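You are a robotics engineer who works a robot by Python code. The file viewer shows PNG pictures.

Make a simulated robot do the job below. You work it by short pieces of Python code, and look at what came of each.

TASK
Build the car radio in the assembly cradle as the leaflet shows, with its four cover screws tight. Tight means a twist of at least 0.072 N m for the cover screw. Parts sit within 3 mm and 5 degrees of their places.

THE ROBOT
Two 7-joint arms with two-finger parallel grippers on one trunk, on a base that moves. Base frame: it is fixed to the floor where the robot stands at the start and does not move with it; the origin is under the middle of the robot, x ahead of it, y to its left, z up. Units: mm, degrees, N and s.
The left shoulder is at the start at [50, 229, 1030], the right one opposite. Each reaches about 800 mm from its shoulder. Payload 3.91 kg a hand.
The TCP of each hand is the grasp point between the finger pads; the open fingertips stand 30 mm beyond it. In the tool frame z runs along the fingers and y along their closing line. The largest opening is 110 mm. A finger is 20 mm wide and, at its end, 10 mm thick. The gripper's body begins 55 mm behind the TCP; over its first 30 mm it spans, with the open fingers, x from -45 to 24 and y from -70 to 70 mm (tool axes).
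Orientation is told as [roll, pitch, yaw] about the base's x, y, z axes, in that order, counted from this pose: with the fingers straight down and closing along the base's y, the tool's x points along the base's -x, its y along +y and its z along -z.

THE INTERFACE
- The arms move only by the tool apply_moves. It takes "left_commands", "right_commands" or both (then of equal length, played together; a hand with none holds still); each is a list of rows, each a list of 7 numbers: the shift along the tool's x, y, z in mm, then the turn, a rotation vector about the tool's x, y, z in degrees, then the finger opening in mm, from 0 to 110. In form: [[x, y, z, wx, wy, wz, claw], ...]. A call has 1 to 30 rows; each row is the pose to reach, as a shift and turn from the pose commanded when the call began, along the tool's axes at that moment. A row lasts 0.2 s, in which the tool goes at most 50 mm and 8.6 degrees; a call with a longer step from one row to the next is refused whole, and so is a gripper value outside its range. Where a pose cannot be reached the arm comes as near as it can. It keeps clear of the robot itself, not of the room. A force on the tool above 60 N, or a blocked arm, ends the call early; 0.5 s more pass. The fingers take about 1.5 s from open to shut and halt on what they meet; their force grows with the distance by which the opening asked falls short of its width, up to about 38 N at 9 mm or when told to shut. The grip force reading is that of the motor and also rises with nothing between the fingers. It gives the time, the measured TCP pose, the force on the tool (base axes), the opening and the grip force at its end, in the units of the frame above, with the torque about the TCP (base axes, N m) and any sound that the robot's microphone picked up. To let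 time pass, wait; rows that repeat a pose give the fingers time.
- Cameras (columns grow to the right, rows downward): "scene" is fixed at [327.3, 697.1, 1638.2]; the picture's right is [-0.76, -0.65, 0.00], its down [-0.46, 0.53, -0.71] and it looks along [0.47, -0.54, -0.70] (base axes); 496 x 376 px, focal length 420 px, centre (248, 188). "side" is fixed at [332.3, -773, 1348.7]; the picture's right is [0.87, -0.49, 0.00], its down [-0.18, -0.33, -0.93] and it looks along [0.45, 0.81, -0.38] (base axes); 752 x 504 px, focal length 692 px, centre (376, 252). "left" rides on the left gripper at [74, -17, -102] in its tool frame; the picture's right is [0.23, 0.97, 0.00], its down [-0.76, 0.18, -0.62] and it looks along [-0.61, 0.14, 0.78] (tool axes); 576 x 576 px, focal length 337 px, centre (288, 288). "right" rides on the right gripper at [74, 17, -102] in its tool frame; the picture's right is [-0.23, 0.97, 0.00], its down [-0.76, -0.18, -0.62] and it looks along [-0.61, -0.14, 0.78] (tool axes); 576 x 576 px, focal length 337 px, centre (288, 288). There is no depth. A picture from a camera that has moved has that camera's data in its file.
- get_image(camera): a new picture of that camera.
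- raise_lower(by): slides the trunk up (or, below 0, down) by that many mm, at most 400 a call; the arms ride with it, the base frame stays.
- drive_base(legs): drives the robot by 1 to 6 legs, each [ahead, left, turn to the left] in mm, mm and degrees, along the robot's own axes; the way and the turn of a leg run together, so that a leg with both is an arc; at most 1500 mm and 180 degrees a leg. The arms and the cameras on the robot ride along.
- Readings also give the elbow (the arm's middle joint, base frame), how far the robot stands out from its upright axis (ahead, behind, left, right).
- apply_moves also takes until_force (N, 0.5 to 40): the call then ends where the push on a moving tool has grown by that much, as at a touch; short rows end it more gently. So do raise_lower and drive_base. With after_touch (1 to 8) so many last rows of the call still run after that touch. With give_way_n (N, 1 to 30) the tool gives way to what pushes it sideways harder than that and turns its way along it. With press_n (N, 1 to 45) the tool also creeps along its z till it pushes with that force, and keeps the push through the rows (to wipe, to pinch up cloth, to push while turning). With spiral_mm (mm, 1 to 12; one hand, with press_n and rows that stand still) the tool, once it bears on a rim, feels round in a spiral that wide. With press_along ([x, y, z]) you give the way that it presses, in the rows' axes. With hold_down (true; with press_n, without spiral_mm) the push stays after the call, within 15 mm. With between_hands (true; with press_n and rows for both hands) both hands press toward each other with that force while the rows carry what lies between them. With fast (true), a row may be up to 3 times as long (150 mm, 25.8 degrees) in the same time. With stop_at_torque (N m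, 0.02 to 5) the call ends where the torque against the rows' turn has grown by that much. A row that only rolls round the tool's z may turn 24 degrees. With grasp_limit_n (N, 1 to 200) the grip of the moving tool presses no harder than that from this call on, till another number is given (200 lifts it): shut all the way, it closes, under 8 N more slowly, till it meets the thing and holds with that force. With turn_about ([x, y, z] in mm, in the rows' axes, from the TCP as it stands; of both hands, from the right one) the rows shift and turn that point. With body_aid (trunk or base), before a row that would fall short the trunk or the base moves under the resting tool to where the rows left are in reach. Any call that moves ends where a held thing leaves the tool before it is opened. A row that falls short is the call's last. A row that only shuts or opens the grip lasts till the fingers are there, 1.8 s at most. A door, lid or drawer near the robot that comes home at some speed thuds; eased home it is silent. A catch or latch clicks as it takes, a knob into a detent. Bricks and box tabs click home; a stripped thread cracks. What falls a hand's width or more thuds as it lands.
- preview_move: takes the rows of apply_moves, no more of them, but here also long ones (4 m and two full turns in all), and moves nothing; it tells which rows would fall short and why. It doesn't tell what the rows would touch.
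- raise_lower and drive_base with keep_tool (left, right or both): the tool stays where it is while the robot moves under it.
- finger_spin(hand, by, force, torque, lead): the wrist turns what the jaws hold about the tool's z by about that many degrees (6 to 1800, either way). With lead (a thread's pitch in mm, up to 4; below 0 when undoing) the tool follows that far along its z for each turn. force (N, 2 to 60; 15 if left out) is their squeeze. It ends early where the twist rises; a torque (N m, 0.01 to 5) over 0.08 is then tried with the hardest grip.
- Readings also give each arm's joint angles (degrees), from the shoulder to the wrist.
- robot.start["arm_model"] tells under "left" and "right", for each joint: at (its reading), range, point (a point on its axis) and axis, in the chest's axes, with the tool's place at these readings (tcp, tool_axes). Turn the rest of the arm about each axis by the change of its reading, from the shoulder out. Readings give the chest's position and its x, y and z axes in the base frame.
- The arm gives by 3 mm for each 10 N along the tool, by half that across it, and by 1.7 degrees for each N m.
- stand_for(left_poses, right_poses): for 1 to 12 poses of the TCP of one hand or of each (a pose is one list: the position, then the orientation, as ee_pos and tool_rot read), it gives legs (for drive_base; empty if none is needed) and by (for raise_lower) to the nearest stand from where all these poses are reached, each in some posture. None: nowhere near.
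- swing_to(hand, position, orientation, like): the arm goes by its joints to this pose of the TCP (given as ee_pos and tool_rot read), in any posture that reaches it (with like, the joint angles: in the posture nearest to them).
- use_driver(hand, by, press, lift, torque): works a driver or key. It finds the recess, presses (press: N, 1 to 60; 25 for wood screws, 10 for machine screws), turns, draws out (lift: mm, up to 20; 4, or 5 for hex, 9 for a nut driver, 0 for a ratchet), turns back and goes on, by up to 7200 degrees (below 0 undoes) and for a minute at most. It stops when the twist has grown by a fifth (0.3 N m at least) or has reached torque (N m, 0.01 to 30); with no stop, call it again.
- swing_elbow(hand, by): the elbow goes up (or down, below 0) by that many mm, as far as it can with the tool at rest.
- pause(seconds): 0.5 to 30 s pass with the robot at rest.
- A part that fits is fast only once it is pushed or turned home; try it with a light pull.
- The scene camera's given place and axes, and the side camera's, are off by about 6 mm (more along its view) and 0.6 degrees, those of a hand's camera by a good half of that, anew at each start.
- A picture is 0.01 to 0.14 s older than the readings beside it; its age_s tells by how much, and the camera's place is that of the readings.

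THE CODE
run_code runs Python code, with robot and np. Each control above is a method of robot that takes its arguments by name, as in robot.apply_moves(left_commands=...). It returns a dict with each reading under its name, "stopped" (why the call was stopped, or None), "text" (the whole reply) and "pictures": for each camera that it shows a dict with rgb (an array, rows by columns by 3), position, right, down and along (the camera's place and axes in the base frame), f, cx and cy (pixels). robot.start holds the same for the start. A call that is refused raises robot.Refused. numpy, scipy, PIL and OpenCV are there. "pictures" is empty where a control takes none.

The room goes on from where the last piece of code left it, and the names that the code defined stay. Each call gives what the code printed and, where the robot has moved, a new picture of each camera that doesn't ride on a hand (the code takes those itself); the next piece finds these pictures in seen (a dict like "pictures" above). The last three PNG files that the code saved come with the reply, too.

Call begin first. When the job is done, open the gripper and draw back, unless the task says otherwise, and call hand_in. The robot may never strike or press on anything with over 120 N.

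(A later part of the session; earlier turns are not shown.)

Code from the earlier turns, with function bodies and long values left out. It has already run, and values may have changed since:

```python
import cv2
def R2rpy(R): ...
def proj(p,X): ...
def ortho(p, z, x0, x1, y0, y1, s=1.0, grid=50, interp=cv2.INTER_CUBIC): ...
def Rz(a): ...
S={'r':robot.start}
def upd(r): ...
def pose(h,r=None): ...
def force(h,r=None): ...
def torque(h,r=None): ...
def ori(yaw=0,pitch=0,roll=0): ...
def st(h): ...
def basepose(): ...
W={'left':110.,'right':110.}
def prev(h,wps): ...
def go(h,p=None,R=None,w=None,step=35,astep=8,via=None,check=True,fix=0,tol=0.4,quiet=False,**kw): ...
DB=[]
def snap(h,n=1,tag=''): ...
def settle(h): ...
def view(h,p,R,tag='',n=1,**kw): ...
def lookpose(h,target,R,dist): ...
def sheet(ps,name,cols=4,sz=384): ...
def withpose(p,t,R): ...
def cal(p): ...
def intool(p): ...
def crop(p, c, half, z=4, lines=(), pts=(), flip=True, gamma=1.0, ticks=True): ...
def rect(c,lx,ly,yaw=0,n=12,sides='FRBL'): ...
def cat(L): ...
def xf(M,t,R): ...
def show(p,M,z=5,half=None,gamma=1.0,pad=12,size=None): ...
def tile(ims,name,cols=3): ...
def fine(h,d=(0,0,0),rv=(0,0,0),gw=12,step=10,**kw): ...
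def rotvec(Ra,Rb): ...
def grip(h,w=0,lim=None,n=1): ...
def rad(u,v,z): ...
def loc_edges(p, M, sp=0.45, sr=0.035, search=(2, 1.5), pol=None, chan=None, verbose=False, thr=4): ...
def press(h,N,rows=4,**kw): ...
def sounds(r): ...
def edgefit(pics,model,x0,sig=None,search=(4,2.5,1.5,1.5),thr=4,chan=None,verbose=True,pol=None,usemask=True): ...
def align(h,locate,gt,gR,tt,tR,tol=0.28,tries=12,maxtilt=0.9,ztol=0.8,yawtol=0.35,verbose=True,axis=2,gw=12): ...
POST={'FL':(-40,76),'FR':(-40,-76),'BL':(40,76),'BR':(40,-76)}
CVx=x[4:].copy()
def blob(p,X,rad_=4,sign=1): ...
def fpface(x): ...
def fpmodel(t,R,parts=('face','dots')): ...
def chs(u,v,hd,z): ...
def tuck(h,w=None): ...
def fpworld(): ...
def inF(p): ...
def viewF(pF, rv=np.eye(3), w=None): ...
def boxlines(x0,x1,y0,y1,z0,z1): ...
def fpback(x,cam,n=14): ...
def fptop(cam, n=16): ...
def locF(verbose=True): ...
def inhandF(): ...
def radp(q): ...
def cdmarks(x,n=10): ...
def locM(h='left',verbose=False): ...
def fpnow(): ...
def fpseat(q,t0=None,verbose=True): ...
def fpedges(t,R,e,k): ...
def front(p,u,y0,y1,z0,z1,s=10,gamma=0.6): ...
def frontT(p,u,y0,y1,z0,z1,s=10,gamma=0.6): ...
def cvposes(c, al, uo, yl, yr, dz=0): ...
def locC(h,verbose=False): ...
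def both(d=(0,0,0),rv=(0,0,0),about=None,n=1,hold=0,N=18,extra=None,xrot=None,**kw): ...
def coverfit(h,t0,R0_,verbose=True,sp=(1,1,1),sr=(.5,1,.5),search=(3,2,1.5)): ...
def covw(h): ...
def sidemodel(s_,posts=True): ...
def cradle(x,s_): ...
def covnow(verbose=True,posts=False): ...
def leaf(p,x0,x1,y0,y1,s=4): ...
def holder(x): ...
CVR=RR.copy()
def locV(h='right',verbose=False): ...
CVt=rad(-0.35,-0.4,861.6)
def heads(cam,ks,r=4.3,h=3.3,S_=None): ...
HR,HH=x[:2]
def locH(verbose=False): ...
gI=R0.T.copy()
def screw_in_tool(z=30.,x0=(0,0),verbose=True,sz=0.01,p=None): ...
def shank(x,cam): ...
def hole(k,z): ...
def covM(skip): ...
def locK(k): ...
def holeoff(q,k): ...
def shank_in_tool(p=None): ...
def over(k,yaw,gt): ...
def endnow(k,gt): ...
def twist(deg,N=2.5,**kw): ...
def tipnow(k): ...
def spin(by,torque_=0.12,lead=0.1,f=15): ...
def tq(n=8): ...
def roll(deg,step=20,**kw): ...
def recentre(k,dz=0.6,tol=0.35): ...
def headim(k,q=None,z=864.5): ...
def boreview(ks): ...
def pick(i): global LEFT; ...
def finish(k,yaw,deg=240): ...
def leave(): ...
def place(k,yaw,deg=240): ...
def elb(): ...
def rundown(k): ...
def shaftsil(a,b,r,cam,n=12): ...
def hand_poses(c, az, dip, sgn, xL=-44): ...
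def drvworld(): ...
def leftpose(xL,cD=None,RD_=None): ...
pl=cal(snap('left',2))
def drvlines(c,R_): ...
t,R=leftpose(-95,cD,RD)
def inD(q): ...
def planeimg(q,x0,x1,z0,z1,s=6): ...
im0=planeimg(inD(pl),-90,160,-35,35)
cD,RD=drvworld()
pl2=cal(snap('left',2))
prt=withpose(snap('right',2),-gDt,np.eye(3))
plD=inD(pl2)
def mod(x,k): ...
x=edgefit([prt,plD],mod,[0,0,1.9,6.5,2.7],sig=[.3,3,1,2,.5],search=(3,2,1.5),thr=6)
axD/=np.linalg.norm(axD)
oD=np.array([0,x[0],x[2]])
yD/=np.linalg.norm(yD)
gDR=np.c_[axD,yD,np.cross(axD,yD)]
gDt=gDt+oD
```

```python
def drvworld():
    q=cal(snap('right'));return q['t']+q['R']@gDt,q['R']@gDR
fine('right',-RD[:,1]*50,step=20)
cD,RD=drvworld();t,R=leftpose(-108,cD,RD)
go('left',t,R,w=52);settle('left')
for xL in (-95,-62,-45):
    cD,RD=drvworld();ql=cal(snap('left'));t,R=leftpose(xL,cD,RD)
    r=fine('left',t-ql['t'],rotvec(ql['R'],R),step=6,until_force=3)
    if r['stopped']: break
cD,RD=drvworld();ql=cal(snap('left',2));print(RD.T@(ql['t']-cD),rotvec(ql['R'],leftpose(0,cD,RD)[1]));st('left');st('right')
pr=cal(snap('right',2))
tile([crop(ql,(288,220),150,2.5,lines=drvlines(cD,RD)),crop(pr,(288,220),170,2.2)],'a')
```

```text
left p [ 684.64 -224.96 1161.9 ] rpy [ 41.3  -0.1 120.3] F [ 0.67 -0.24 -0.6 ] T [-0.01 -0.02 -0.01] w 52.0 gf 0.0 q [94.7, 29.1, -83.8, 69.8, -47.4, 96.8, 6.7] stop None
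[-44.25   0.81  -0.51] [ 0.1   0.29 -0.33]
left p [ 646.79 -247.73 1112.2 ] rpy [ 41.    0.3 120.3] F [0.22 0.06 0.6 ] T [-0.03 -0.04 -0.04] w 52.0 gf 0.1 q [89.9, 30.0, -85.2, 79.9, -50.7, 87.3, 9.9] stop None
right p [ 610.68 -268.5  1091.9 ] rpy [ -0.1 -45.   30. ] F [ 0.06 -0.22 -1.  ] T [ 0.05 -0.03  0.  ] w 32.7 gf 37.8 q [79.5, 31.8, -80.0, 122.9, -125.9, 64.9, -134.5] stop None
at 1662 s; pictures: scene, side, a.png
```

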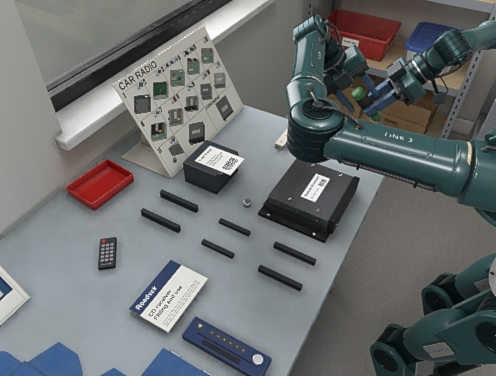

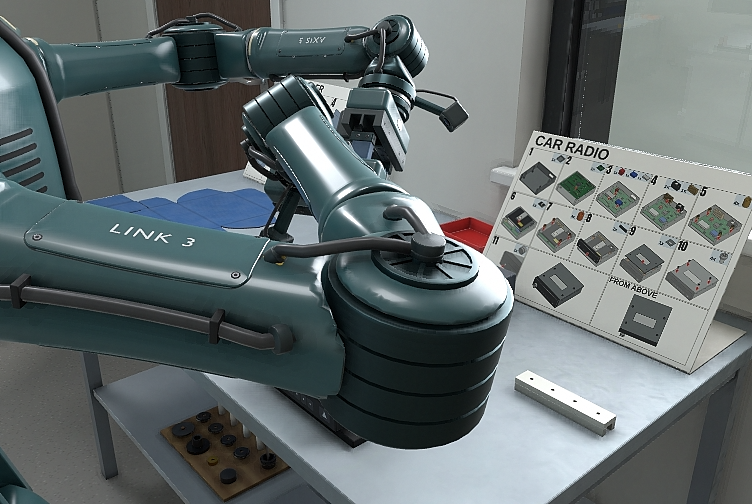

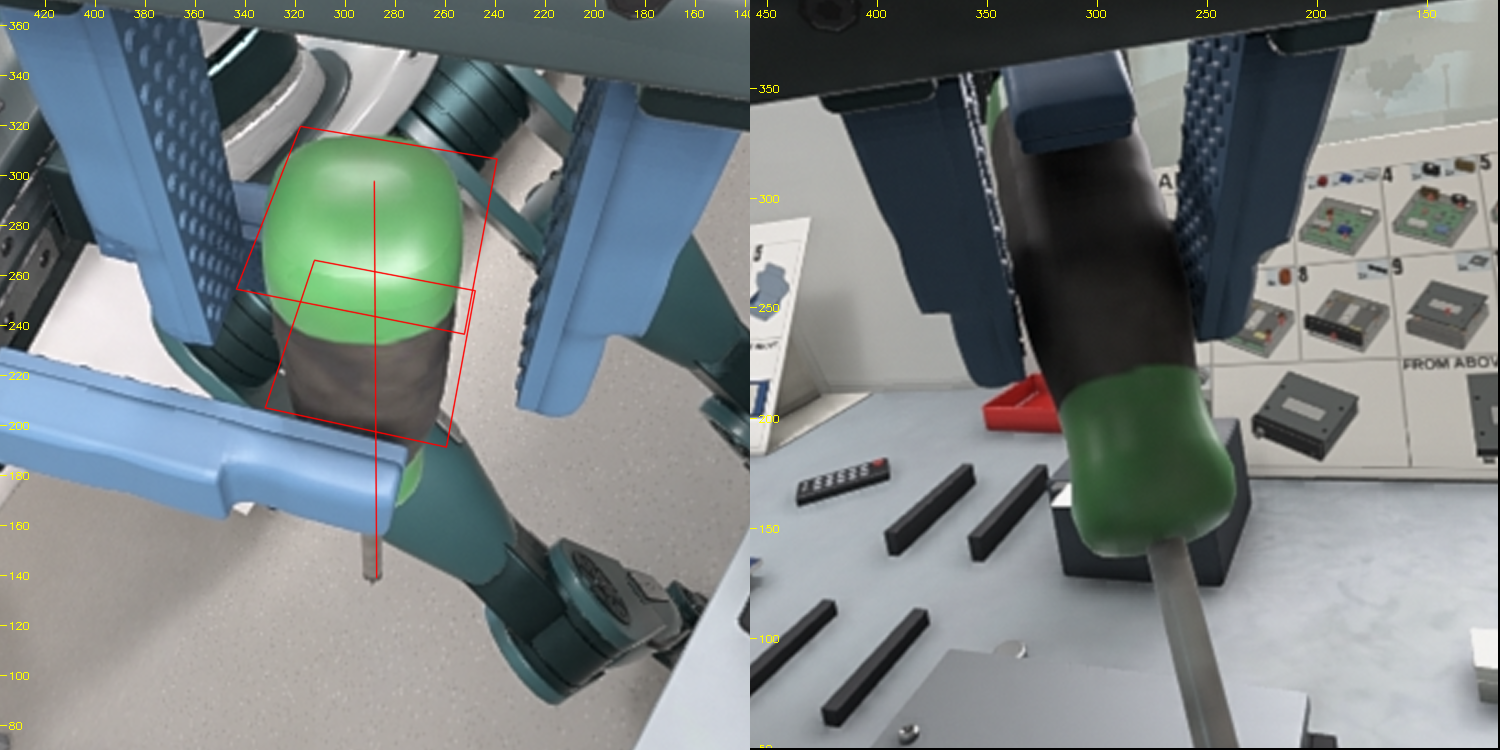

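```python
grip('left',0,200,2);st('right')
if 22<S['r']['left_width']<35:
    HO=dict(l=pose('left'),r=pose('right'),base=basepose())
    pl0=snap('left',2)
    grip('right',56);st('left')
    r=fine('right',-pose('right')[1][:,2]*70,step=10);st('right')
    pl1=snap('left',2);pr=snap('right',2)
    tile([crop(pl0,(288,220),125,2),crop(pl1,(288,220),125,2),crop(pr,(288,160),160,1.56)],'a')
```

```text
left p [ 647.74 -247.11 1112.6 ] rpy [ 41.    0.3 120.2] F [-0.35 -0.74  0.9 ] T [-0.02  0.02 -0.04] w 28.5 gf 38.3 q [89.9, 29.8, -85.1, 79.6, -50.6, 87.4, 9.9] stop None
right p [ 610.87 -268.54 1091.7 ] rpy [ -0. -45.  30.] F [ 0.47 -0.2  -2.  ] T [0.01 0.04 0.02] w 32.7 gf 38.1 q [79.5, 31.8, -80.0, 122.9, -125.9, 64.9, -134.5] stop None
right p [ 610.89 -268.44 1091.8 ] rpy [ -0. -45.  30.] F [0.55 0.2  1.2 ] T [-0.01 -0.03 -0.01] w 56.5 gf 0.1 q [79.5, 31.8, -80.0, 122.9, -125.9, 64.9, -134.5] stop None
left p [ 647.95 -247.05 1112.1 ] rpy [ 40.9   0.3 120.3] F [ 0.31  0.04 -0.2 ] T [0.02 0.01 0.01] w 28.5 gf 37.9 q [90.0, 29.8, -85.2, 79.6, -50.7, 87.4, 9.9] stop None
right p [ 567.39 -293.95 1142.1 ] rpy [ -0.1 -45.1  30. ] F [-0.12  0.43  1.5 ] T [-0.02 -0.01 -0.01] w 56.5 gf 0.0 q [84.7, 39.2, -74.3, 132.0, -116.2, 69.3, -133.8] stop None
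at 1666 s; pictures: scene, side, a.png
```

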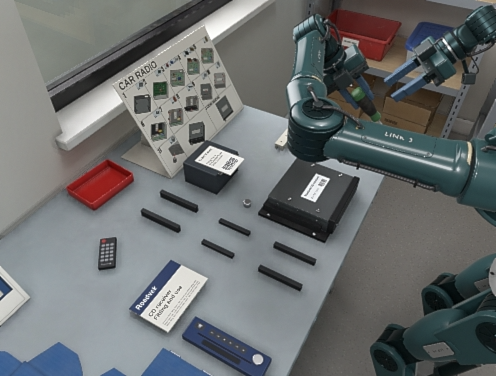

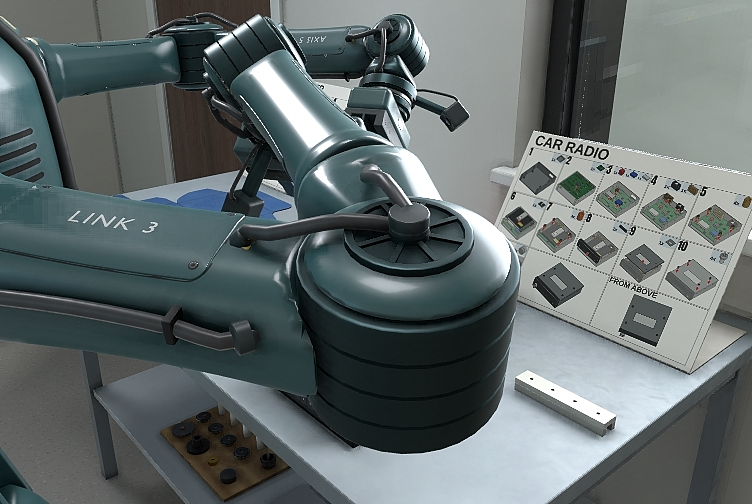

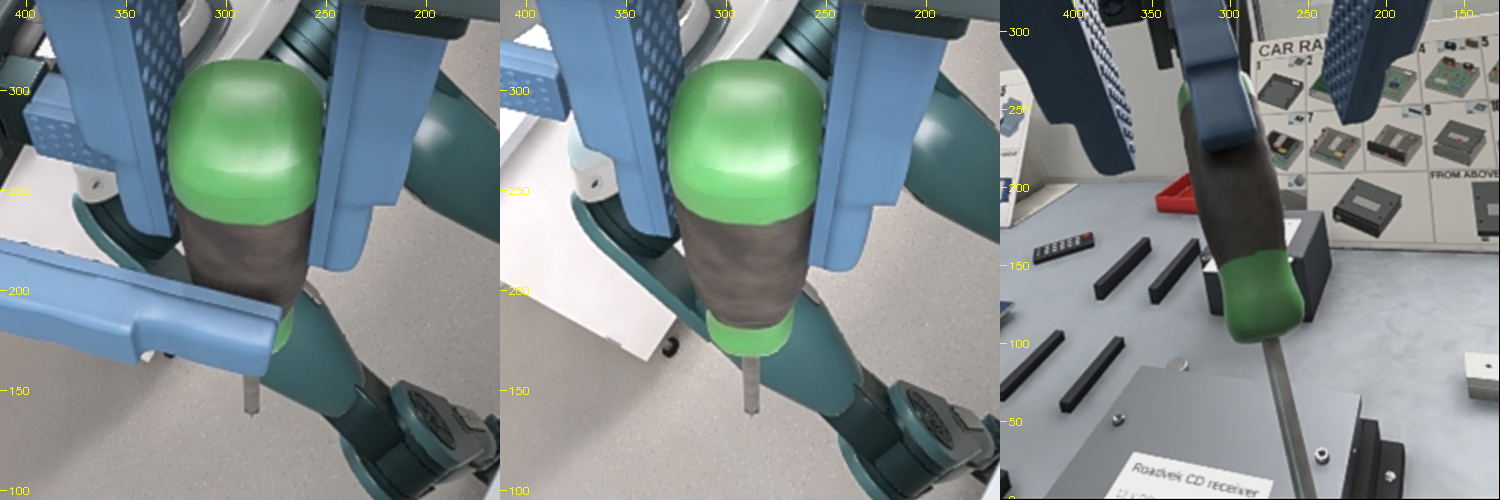

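```python
go('right',[560,-420,1130],ori(20,-25),w=100)
go('left',[690,-200,1110],ori(100));
upd(robot.raise_lower(by=-20))
go('left',rad(0,-40,900+188),ori(90));st('left')
Rr=ori(40,-18);tgt=rad(0,-40,890);tr=lookpose('right',tgt,Rr,265);print(tr)
prev('right',[([560,-420,1040],Rr),(tr,Rr)])
```

```text
right p [ 560.29 -420.24 1130.8 ] rpy [  0.4 -25.   19.7] F [-0.59  1.14 -0.8 ] T [0.04 0.02 0.06] w 99.7 gf 0.0 q [88.5, 51.3, -73.3, 122.4, -95.5, 82.3, -147.7] stop None
left p [ 691.7  -199.05 1109.1 ] rpy [  0.4   0.  100. ] F [0.45 0.72 0.1 ] T [-0.01  0.01  0.01] w 28.5 gf 37.9 q [102.0, 30.5, -93.9, 91.9, -79.3, 91.9, 0.6] stop None
left p [ 685.38 -204.61 1086.4 ] rpy [ 0.1 -0.2 90. ] F [-0.08 -0.39  0.4 ] T [-0.01  0.01 -0.03] w 28.5 gf 38.1 q [101.7, 29.8, -94.0, 92.8, -79.7, 91.6, -7.9] stop None
left p [ 685.38 -204.61 1086.4 ] rpy [ 0.1 -0.2 90. ] F [-0.08 -0.39  0.4 ] T [-0.01  0.01 -0.03] w 28.5 gf 38.1 q [101.7, 29.8, -94.0, 92.8, -79.7, 91.6, -7.9] stop None
[ 635.07 -240.54 1023.52]
every row is in reach
at 1671 s; pictures: scene, side
```

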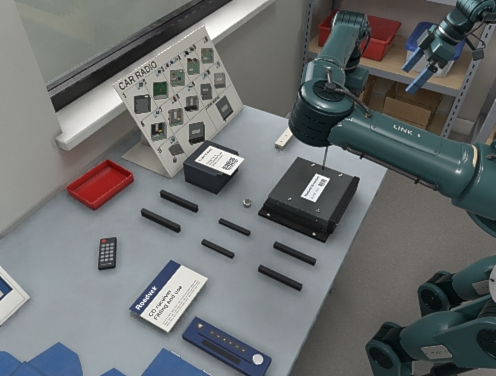

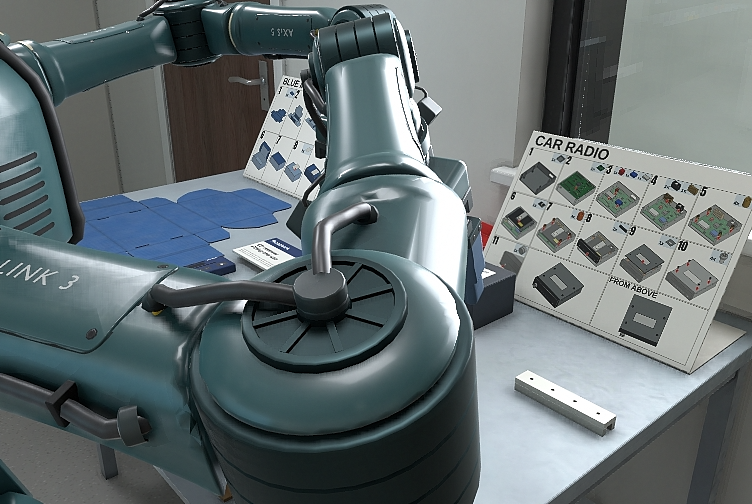

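```python
Rr=ori(42,-28);tgt=rad(0,-40,880);tr=np.r_[tgt[:2]-145*np.array([np.cos(np.radians(42)),np.sin(np.radians(42))]),928]
go('right',tr,Rr,via=[([550,-400,1000],Rr)])
fine('left',(0,0,-18))
def rollh(h,deg,step=20,**kw):
    n=int(np.ceil(abs(deg)/step));rows=[[0,0,0,0,0,float(deg*i/n),W[h]] for i in range(1,n+1)]
    return upd(robot.apply_moves(**{h+'_commands':rows},**kw))
OBS=[]
for d in (0,-90,-45,225):
    if d: rollh('left',d)
    settle('left');OBS.append((cal(snap('left',2)),cal(snap('right',2))));print(OBS[-1][0]['t'],R2rpy(OBS[-1][0]['R']))
ims=[crop(b,proj(b,a['t']+a['R']@[0,0,180]),30,6.2,pts=[a['t']+a['R']@[0,0,z] for z in (170,188)],gamma=.8) for a,b in OBS]
ims+=[crop(a,proj(a,a['t']+a['R']@[0,0,180]),30,6.2,pts=[a['t']+a['R']@[0,0,z] for z in (170,188)],gamma=.8) for a,b in OBS]
tile(ims,'a',4);sheet(OBS[0],'b',2,576)
```

```text
right p [ 577.35 -300.24  924.1 ] rpy [ -0.5 -27.7  42.3] F [0.37 0.33 0.2 ] T [0.01 0.01 0.03] w 99.7 gf 0.0 q [71.7, 34.2, -92.4, 115.1, -120.6, 59.5, -155.7] stop None
[ 685.66 -203.78 1068.63] [ 0.03 -0.19 89.78]
[ 684.74 -203.81 1068.27] [ -0.12   0.04 179.79]
[ 685.72 -204.56 1068.27] [  -0.15    0.   -134.97]
[ 685.03 -204.2  1068.51] [-0.18 -0.02 -0.17]
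at 1681 s; pictures: scene, side, a.png, b.png
```

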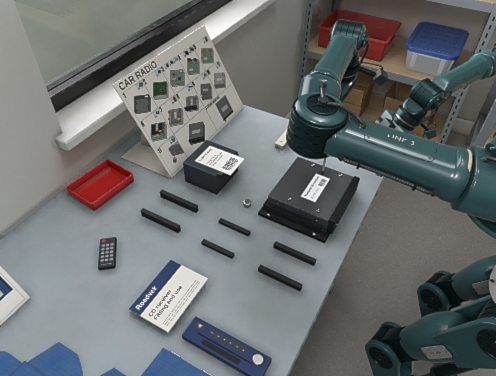

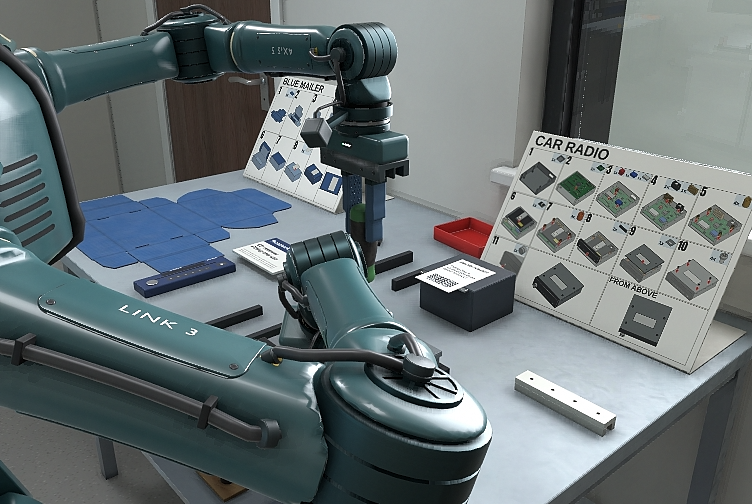

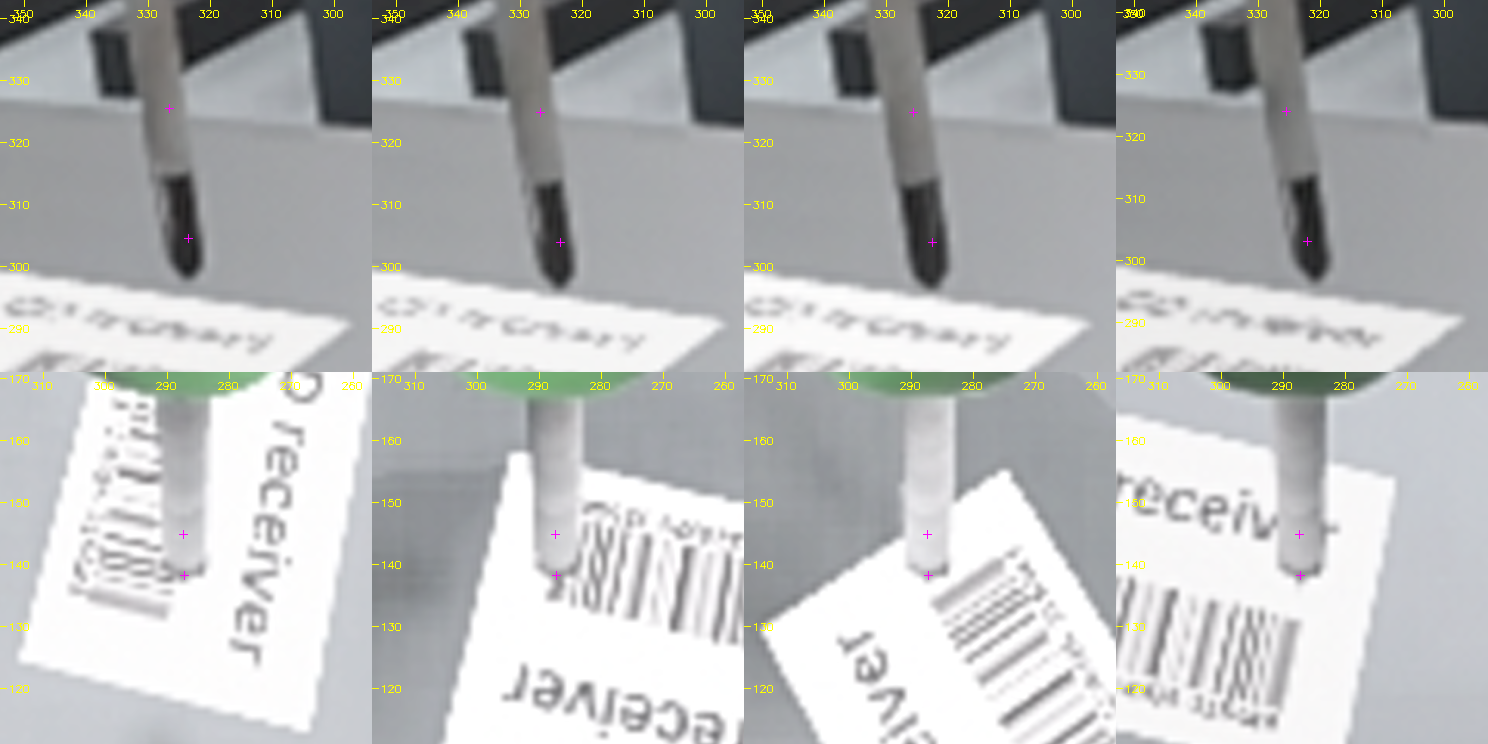

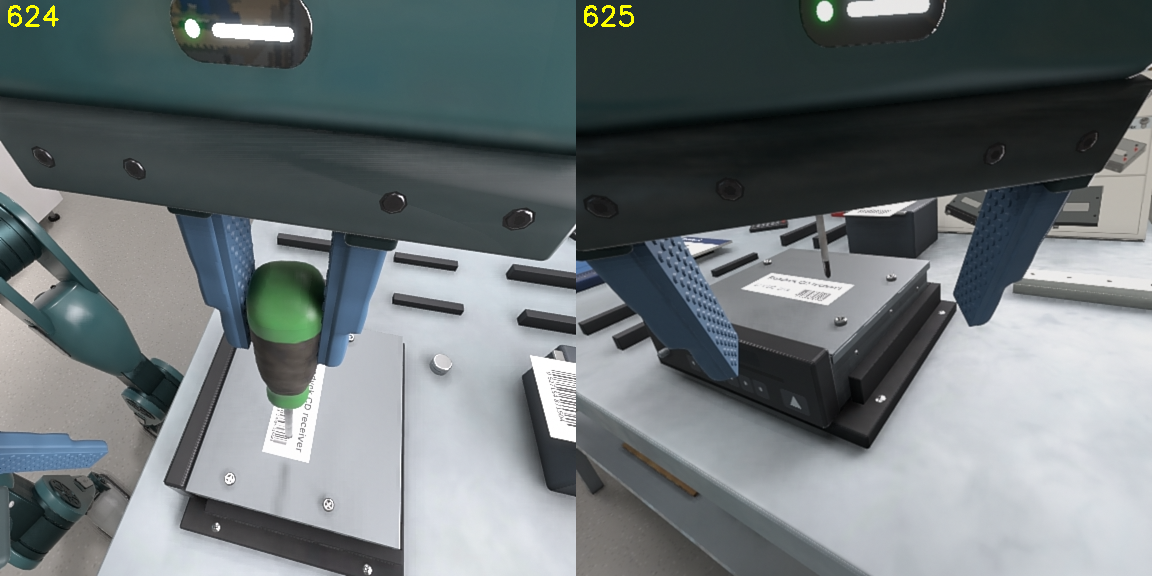

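```python
def tipmodel(g,a,cam):
    T=a['t']+a['R']@g;ax=a['R'][:,2]
    M=shaftsil(T-ax*14,T-ax*6,3.0,cam,8)
    v=T-cam;nr=np.cross(ax,v);nr/=np.linalg.norm(nr)
    return cat([M,(np.array([T-ax*0.1]*3),np.array([nr]*3))])
def mod(x,k):
    a,b=OBS[k];M=tipmodel(x[:3],a,b['position']);return M[0]+x[3:6]+x[6+3*k:9+3*k],M[1]
x=edgefit([b for a,b in OBS],mod,np.r_[0,0,193.5,np.zeros(15)],sig=np.r_[3,3,3,[.6]*3,[.5]*12],search=(2,1.5,1.2),thr=8)
DT=x[:3].copy()
a=intool(OBS[3][0]);xx=edgefit([a],lambda x,k:shaftsil([DT[0],x[0],140],[DT[0],x[0],182],3,a['position'],12),[0],sig=[2],search=(2,1.2))
tile([crop(a,proj(a,DT),12,16,pts=[DT,DT+[3,0,-5],DT+[0,3,-5],DT+[0,-3,-5]])]+[crop(b,proj(b,a_['t']+a_['R']@DT),12,16,pts=[a_['t']+a_['R']@DT+x[3:6]]) for a_,b in OBS[:3]],'a',4)
```

```text
fit [ -0.84  -0.12 193.87  -0.24   0.44  -0.01  -0.04   0.06  -0.02  -0.05   0.09   0.    -0.03   0.06   0.    -0.06   0.11   0.01] n [19, 16, 16, 19] med px 0.39 inl 0.66
fit [-0.02] n [24] med px 0.22 inl 0.92
at 1681 s; pictures: a.png
```

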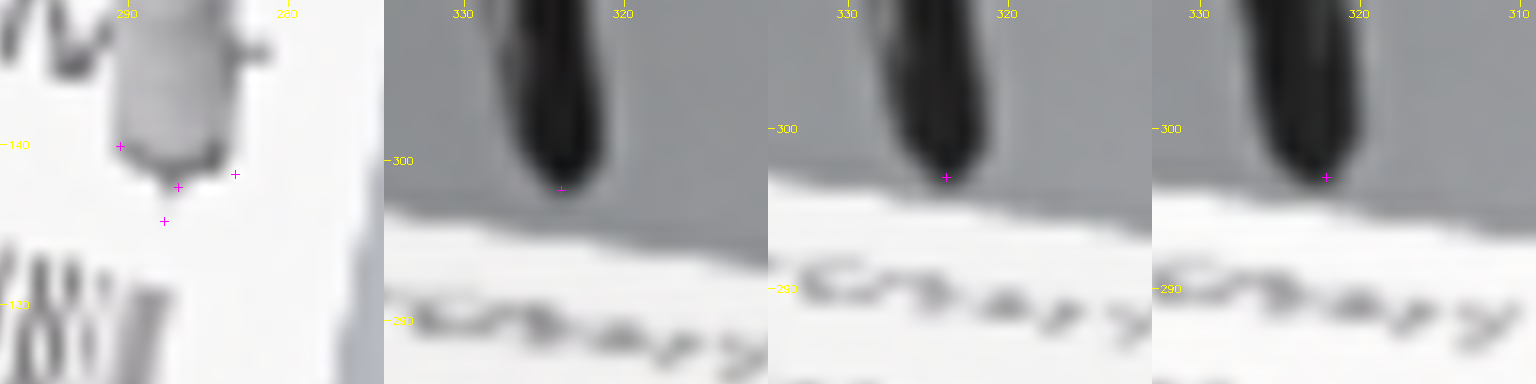

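```python
DT=np.array([-1.3,0,194.])
fine('left',(0,0,15))
dv=np.array([np.cos(np.radians(42)),np.sin(np.radians(42)),0])
go('right',hole('FR',930)-150*dv,Rr)
def covM2(skip=None):
    L=[rect([CVx[1],0,0.05],CVx[2],CVx[3],0,16),rect([(CVx[4]+CVx[5])/2,0,0],CVx[5]-CVx[4],CVx[6],0,14,sides='RBL')]
    return xf(cat(L),CVt,CVR)
def locD(h='left',skip=None,verbose=False):
    p=cal(snap(h));M=cat([covM2(),heads(p['position'],[k for k in POST if k!=skip],HR,HH,{k:hole(k,861.6) for k in POST})]);S['M']=M
    return loc_edges(p,M,sp=0.55,search=(3,1.5,1.5),verbose=verbose,thr=5)
def aim(k,yaw,dz=5):
    p0,R_=pose('left');R=ori(yaw);t=hole(k,864.9+22)-R@DT
    go('left',t,R,via=[([p0[0],p0[1],max(p0[2],t[2])],None)],quiet=True);settle('left')
    q,e,rv=align('left',lambda:locD('left',k),DT,gI,hole(k,864.9+dz),Rz(yaw),tol=0.6,maxtilt=0.4,yawtol=3);M=S['M']
    b=locD('right');st('left')
    tile([show(q,M,size=600),crop(q,proj(q,hole(k,865)),20,15,gamma=.8),crop(b,proj(b,hole(k,868)),20,15,pts=[hole(k,864.9),hole(k,864.9+dz)],gamma=.8)],'a');return q
q=aim('FR',130)
```

```text
right p [ 535.43 -338.1   930.5 ] rpy [  0.1 -27.9  41.9] F [-0.14 -0.69 -0.1 ] T [ 0.03 -0.03  0.01] w 99.7 gf 0.0 q [71.4, 45.7, -92.6, 124.6, -120.1, 58.2, -157.6] stop None
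 align 1 e [-0.23  0.09  0.27] rv [-0.22 -0.18 -0.11] res 0.30 196 OK
left p [ 647.04 -240.95 1063.4 ] rpy [  0.   -0.3 130.1] F [ 0.2  -0.04 -0.2 ] T [ 0.02 -0.01 -0.01] w 28.5 gf 37.6 q [100.7, 24.1, -95.7, 95.4, -80.3, 88.0, 40.0] stop None
at 1689 s; pictures: scene, side, a.png
```

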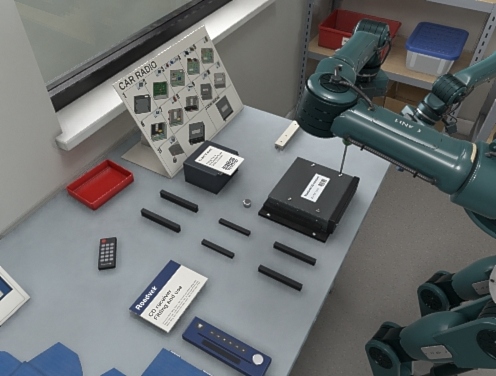

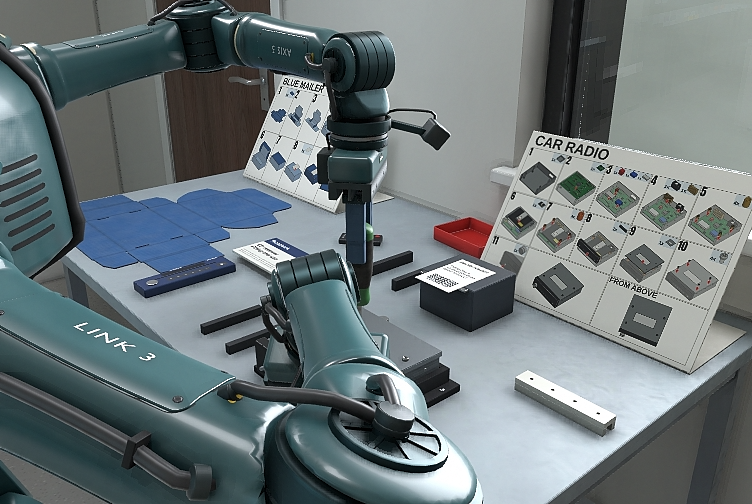

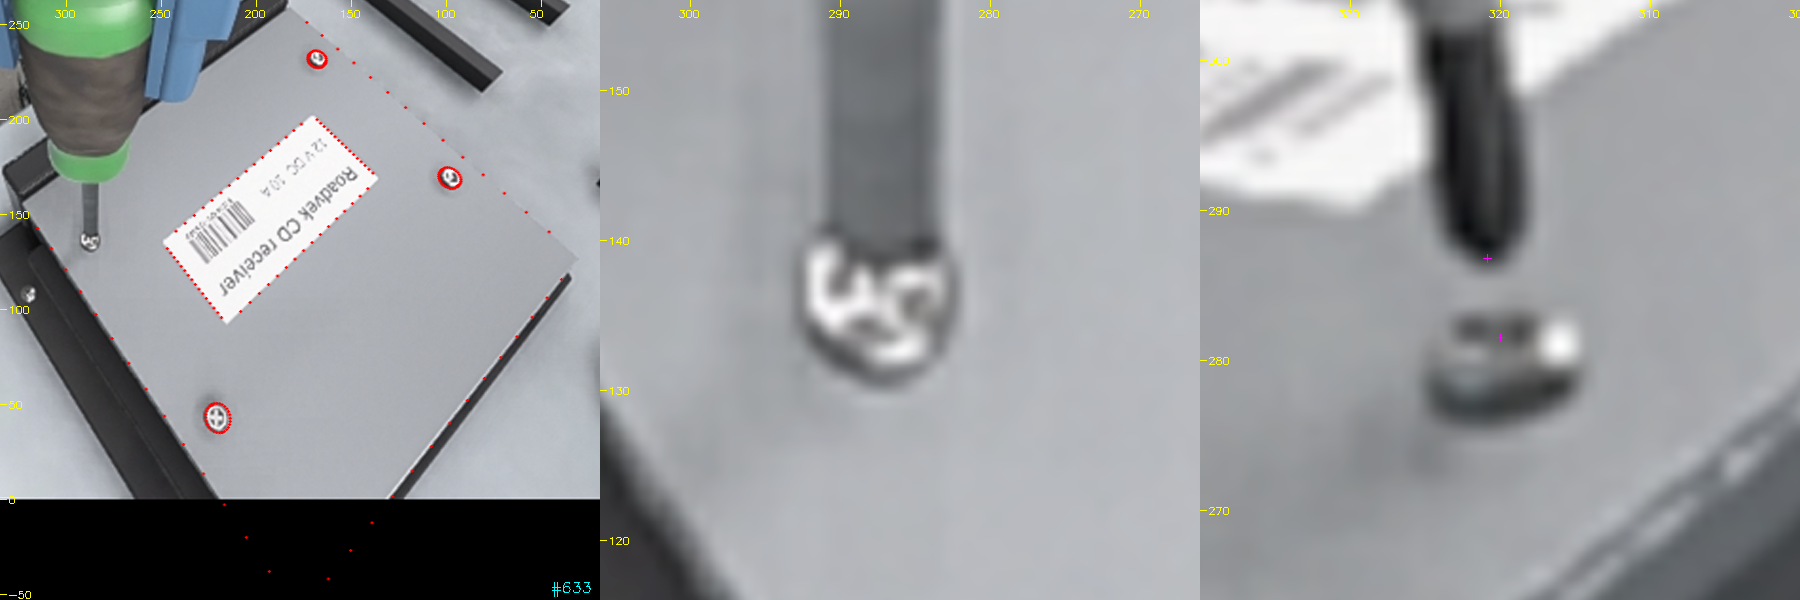

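```python
def drive(k,by=270,tq_=0.14):
    r=upd(robot.use_driver(hand='left',by=by,press=10,lift=4,torque=tq_));sounds(r);st('left')
    q=locD('left',k);b=locD('right');print('tip',(q['t']+q['R']@DT-hole(k,864.9)).round(2))
    tile([crop(q,proj(q,hole(k,865)),20,15,gamma=.8),crop(b,proj(b,hole(k,868)),20,15,pts=[hole(k,864.9)],gamma=.8)],'a');return r
r=drive('FR')
```

```text
['turned: 4.0', 'stopped: the twist has grown']
left p [ 644.79 -240.49 1055.5 ] rpy [ 0.4  0.4 43.3] F [-0.04  0.31 -0.3 ] T [-0.01 -0.03 -0.03] w 28.5 gf 38.0 q [96.3, 24.4, -91.3, 95.6, -83.6, 90.8, -46.4] stop the twist has grown
tip [-1.61 -0.15 -2.54]
at 1709 s; pictures: scene, side, a.png
```

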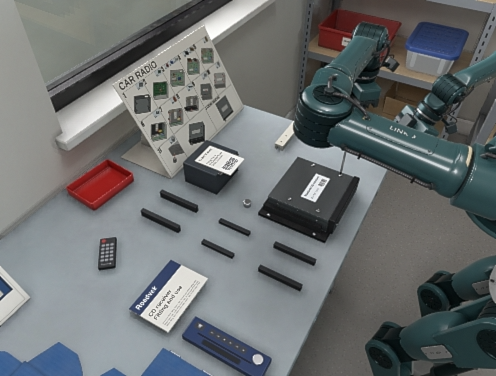

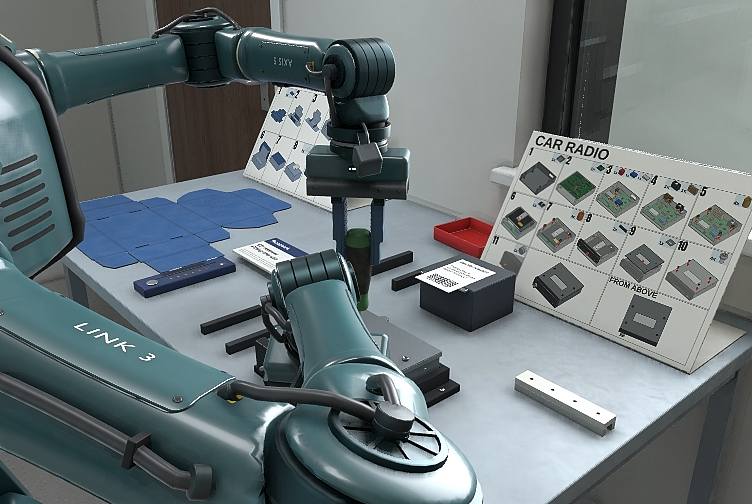

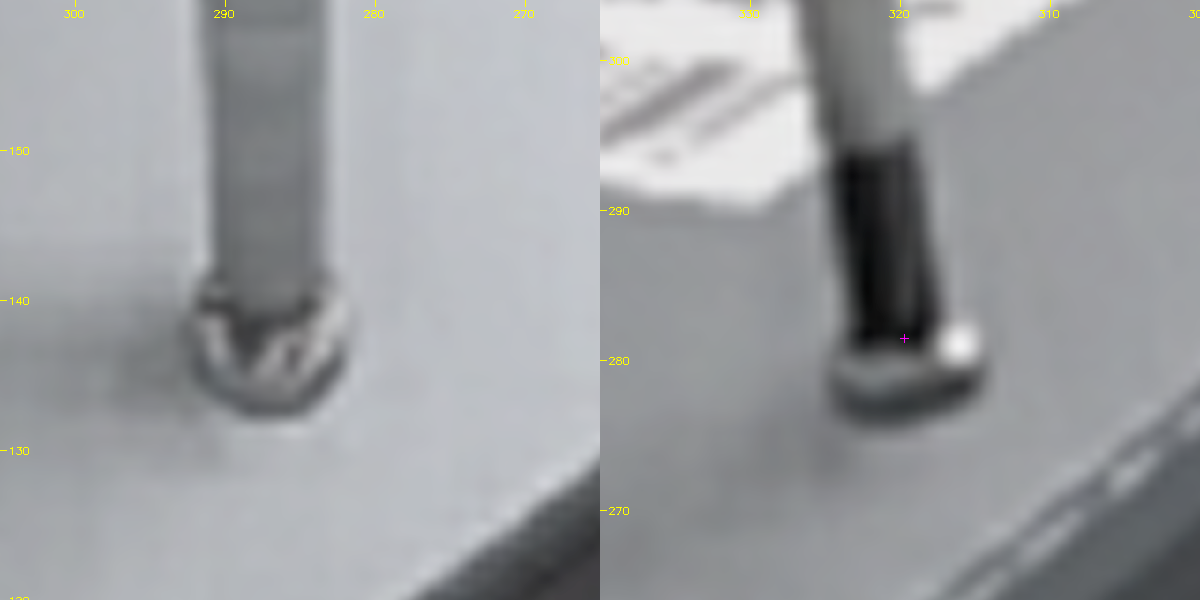

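```python
def tqL(n=8):
    T=[];F=[]
    for i in range(n): settle('left');T.append(torque('left'));F.append(force('left'))
    T=np.mean(T,0);F=np.mean(F,0);R=pose('left')[1]
    return -(T-np.cross(R@DT/1000,F))@R[:,2],F
def prove(k,goal=0.125,step=1.5,N=10,maxn=16):
    r=upd(robot.apply_moves(left_commands=[[0,0,0,0,0,0,0.]]*4,press_n=N,hold_down=True))
    y0=R2rpy(pose('left')[1])[2];T,F=tqL();print('start T %.3f'%T,F.round(1));best=T
    for i in range(maxn):
        r=upd(robot.apply_moves(left_commands=[[0,0,0,0,0,step,0.]]*2,press_n=N,hold_down=True,turn_about=[float(v) for v in DT]))
        T,F=tqL(6);best=max(best,T)
        print(' turned %.1f T %.3f'%((y0-R2rpy(pose('left')[1])[2]+180)%360-180,T),F.round(1),'z %.1f'%pose('left')[0][2],[l for l in r['text'].split('\n') if 'heard' in l or 'stopped' in l])
        if T>goal:
            T,F=tqL(12);print(' held %.3f'%T)
            if T>goal-0.015: return T
    return best
T=prove('FR')
```

```text
start T 0.018 [-0.1  0.6  9.5]
 turned 1.5 T 0.006 [-0.4  0.6  9.5] z 1055.4 []
 turned 3.3 T 0.027 [-0.1  0.8  9.4] z 1055.4 []
 turned 4.9 T 0.025 [-0.6  0.7  9.7] z 1055.4 []
 turned 6.0 T 0.034 [-0.2  0.2  9.6] z 1055.4 []
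 turned 7.6 T 0.055 [-0.4  0.4  9.8] z 1056.2 []
 turned 8.8 T 0.101 [-0.5  0.9  9.6] z 1056.2 []
 turned 10.5 T 0.055 [-0.4  0.2 10. ] z 1056.2 []
 turned 12.1 T 0.055 [-0.5  0.5  9.8] z 1056.2 []
 turned 13.6 T 0.077 [-0.7  0.8  9.7] z 1055.5 []
 turned 15.1 T 0.044 [-0.6  0.4  9.6] z 1055.9 []
 turned 16.5 T 0.066 [-0.8  0.7  9.7] z 1055.9 []
 turned 17.9 T 0.080 [-0.4  0.8  9.8] z 1055.9 []
 turned 19.5 T 0.063 [-0.6  0.8  9.8] z 1056.4 []
 turned 21.3 T 0.053 [-0.5  0.8  9.5] z 1056.3 []
 turned 22.6 T 0.062 [-0.4  0.1  9.5] z 1056.1 []
 turned 23.9 T 0.098 [-0.2  0.2  9.5] z 1056.1 []
at 1774 s; pictures: scene, side
```

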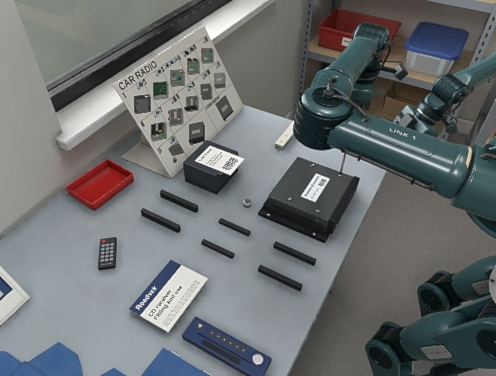

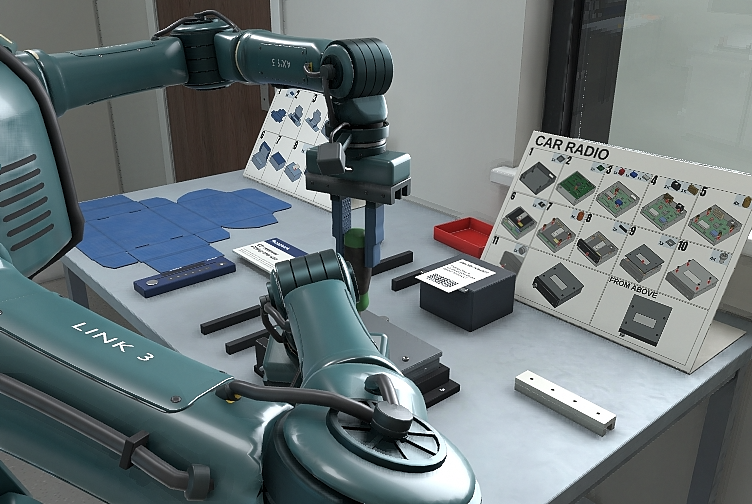

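```python
pin=snap('left',3);bin_=snap('right',3);st('left')
fine('left',(0,0,14),step=2);st('left')
p=snap('left',3)
def headimL(q,k,z=864.7,s=30):
    c=hole(k,z);im=ortho(q,z,c[0]-6,c[0]+6,c[1]-6,c[1]+6,s,0);return im
def relocD(p):
    p=cal(p);M=cat([covM2(),heads(p['position'],list(POST),HR,HH,{k:hole(k,861.6) for k in POST})]);return loc_edges(p,M,sp=0.55,search=(3,1.5,1.5),thr=5)
tile([crop(DB[624],(288,250),70,3.5,gamma=.7),crop(pin,(288,250),70,3.5,gamma=.7),crop(bin_,(320,285),20,12.2,gamma=.7)],'a')
go('left',rad(0,-40,880+194),ori(90),via=[(pose('left')[0]+[0,0,5],None)]);settle('left');p2=snap('left',3)
qa,qb=relocD(DB[624]),relocD(p2)
tile([headimL(q,k) for q in (qa,qb) for k in ('FR','BR')],'b',4)
```

```text
left p [ 645.45 -241.24 1056.1 ] rpy [-0.   0.3 19.4] F [-0.59  0.12  9.2 ] T [0.08 0.04 0.11] w 28.5 gf 38.0 q [95.4, 24.6, -90.3, 96.0, -84.6, 91.4, -69.9] stop None
left p [ 645.26 -240.18 1065.4 ] rpy [ 0.2  0.4 19.2] F [ 0.22 -0.45 -1.4 ] T [ 0.03 -0.03 -0.03] w 28.5 gf 38.1 q [96.2, 24.5, -89.7, 95.7, -83.7, 92.4, -70.2] stop None
left p [ 688.95 -203.59 1073.1 ] rpy [ 0.3  0.1 89.8] F [ 0.59  0.39 -0.3 ] T [-0.05  0.01  0.01] w 28.5 gf 37.7 q [97.7, 30.2, -90.9, 92.5, -82.9, 92.6, -8.5] stop None
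at 1778 s; pictures: scene, side, a.png, b.png
```

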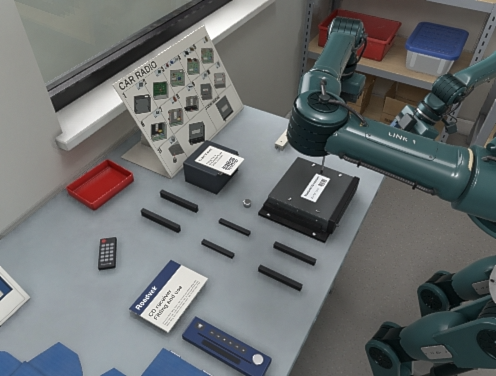

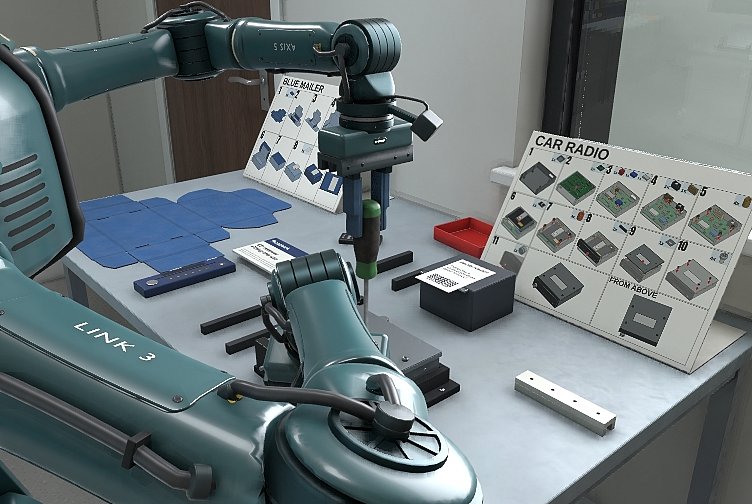

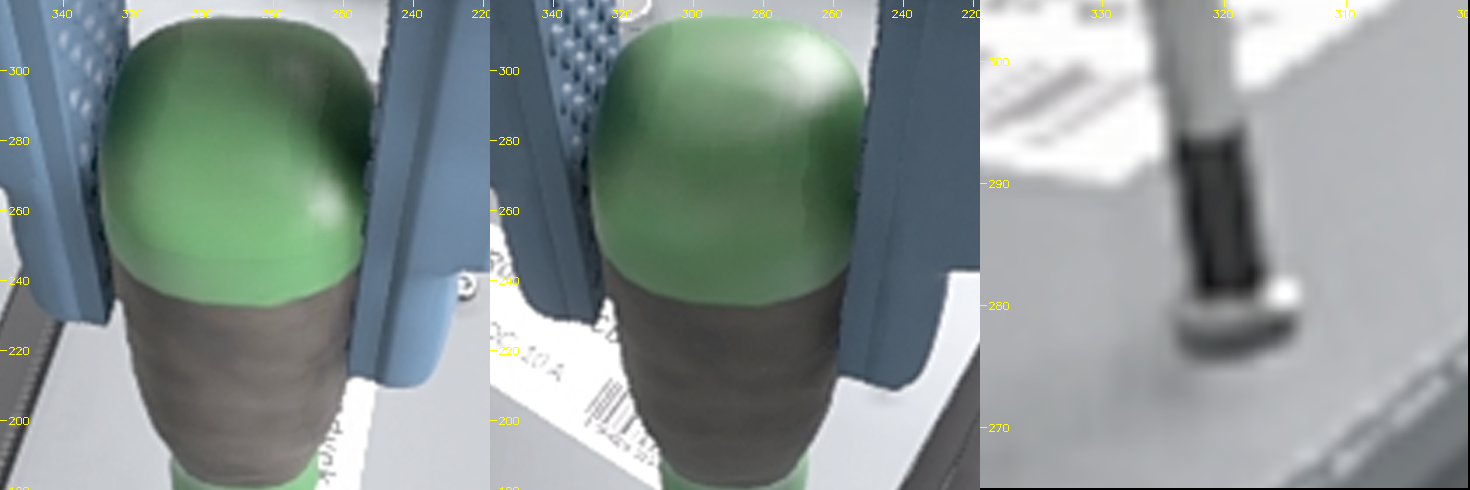

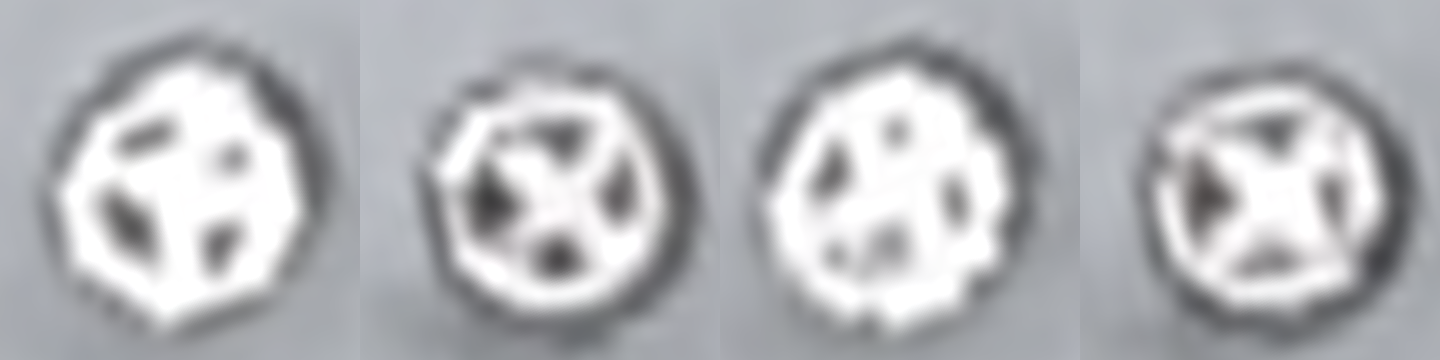

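```python
for th in (0.02,0.03,0.04,0.05):
    res=[]
    for sg in (1,-1,1,-1):
        y0=R2rpy(pose('left')[1])[2]
        r=upd(robot.apply_moves(left_commands=[[0,0,0,0,0,sg*1.0*i,0.] for i in range(1,16)],stop_at_torque=th))
        res.append((round(y0-R2rpy(pose('left')[1])[2],1),bool(r['stopped'])))
    print(th,res)
print(r['text'][-400:])
```

```text
0.02 [(np.float64(15.2), False), (np.float64(-15.2), False), (np.float64(14.8), False), (np.float64(-14.5), False)]
0.03 [(np.float64(14.5), False), (np.float64(-14.7), False), (np.float64(14.6), False), (np.float64(-14.5), False)]
0.04 [(np.float64(14.5), False), (np.float64(-14.6), False), (np.float64(14.5), False), (np.float64(-14.4), False)]
0.05 [(np.float64(14.9), False), (np.float64(-15.3), False), (np.float64(15.0), False), (np.float64(-14.9), False)]
2.5, 45.6, -93.4, 124.7, -119.6, 57.9, -157.3]
right_elbow: [431.5, -577.8, 1138.7]
left joints allow a turn about the tool's z of: [160.0, -180.0]
trunk travel left (down, up): [-429.0, 74.0]
robot x, y, heading: [224.2, -104.0, -7.8]
stands out: [544.0, 295.0, 428.0, 497.0]
chest position: [224.7, -106.5, 1207.9]
chest axes: [[0.9907, -0.1362, -0.0001], [0.1362, 0.9907, 0.0], [0.0001, 0.0, 1.0]]
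at 1831 s; pictures: scene, side
```

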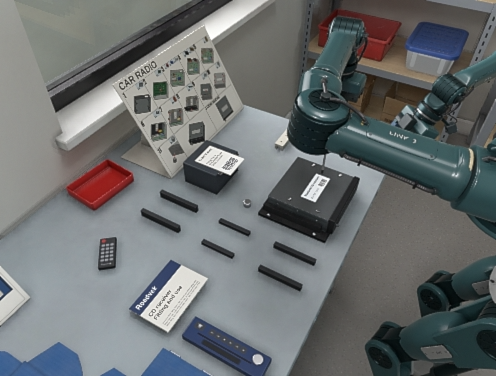

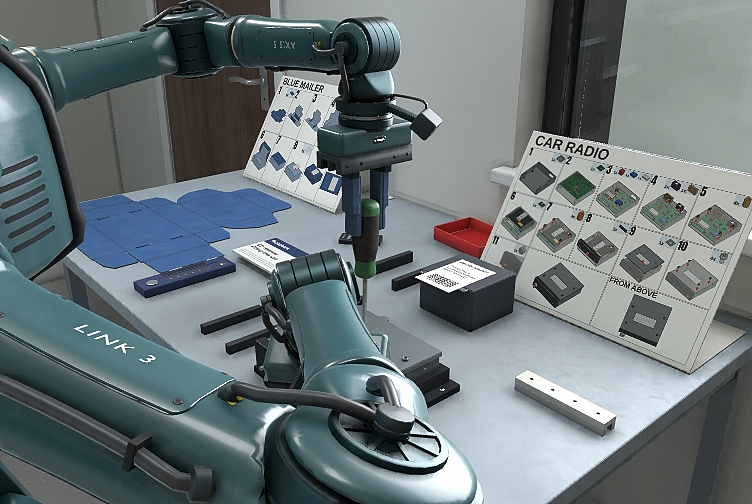

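```python
def yawL(): return R2rpy(pose('left')[1])[2]
def turnL(deg,step=0.5,th=None,N=10):
    n=max(1,min(30,int(np.ceil(abs(deg)/step))));y0=yawL();kw={}
    if th: kw['stop_at_torque']=th
    if N: kw['press_n']=N
    r=upd(robot.apply_moves(left_commands=[[0,0,0,0,0,float(deg*i/n),0.] for i in range(1,n+1)],turn_about=[float(v) for v in DT],**kw))
    d=(y0-yawL()+180)%360-180
    print(' turn %.1f of %.1f th %s'%(d,deg,th),'F',force('left').round(1),'Tz %.2f'%torque('left')[2],'z %.1f'%pose('left')[0][2],(r['stopped'] or '')[:70],[l for l in r['text'].split('\n') if 'heard' in l]);return d,r
def seat(k,yaw):
    q=aim(k,yaw,2.0)
    r=fine('left',(0,0,-7),step=0.5,until_force=3,gw=2);press('left',10,4)
    q=locD('left',k);e=q['t']+q['R']@DT-hole(k,864.9);print('tip',e.round(2));return e
e=seat('FR',22)
```

```text
align 2 e [ 0.04  0.33 -0.34] rv [-0.09  0.23 -0.12] res 0.19 89 OK
left p [ 643.41 -241.23 1061.6 ] rpy [-0.  -0.3 22.2] F [-0.29 -0.45 -0.2 ] T [-0.05  0.    0.  ] w 28.5 gf 38.4 q [95.5, 24.5, -89.8, 96.5, -84.9, 92.0, -66.6] stop None
STOP stopped in row 13 (left hand): the force on the tool changed by as much as was asked; the commanded pose now lies on the row's line, as far along as the tool got
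left p [ 643.84 -240.61 1056.4 ] rpy [-0.  -0.4 22.2] F [-0.43  0.9   9.8 ] T [0.13 0.04 0.02] w 28.5 gf 38.2 q [95.0, 24.4, -90.0, 96.6, -85.5, 91.7, -66.4] stop None
[]
tip [-0.27 -0.11 -2.68]
at 1840 s; pictures: scene, side, a.png
```

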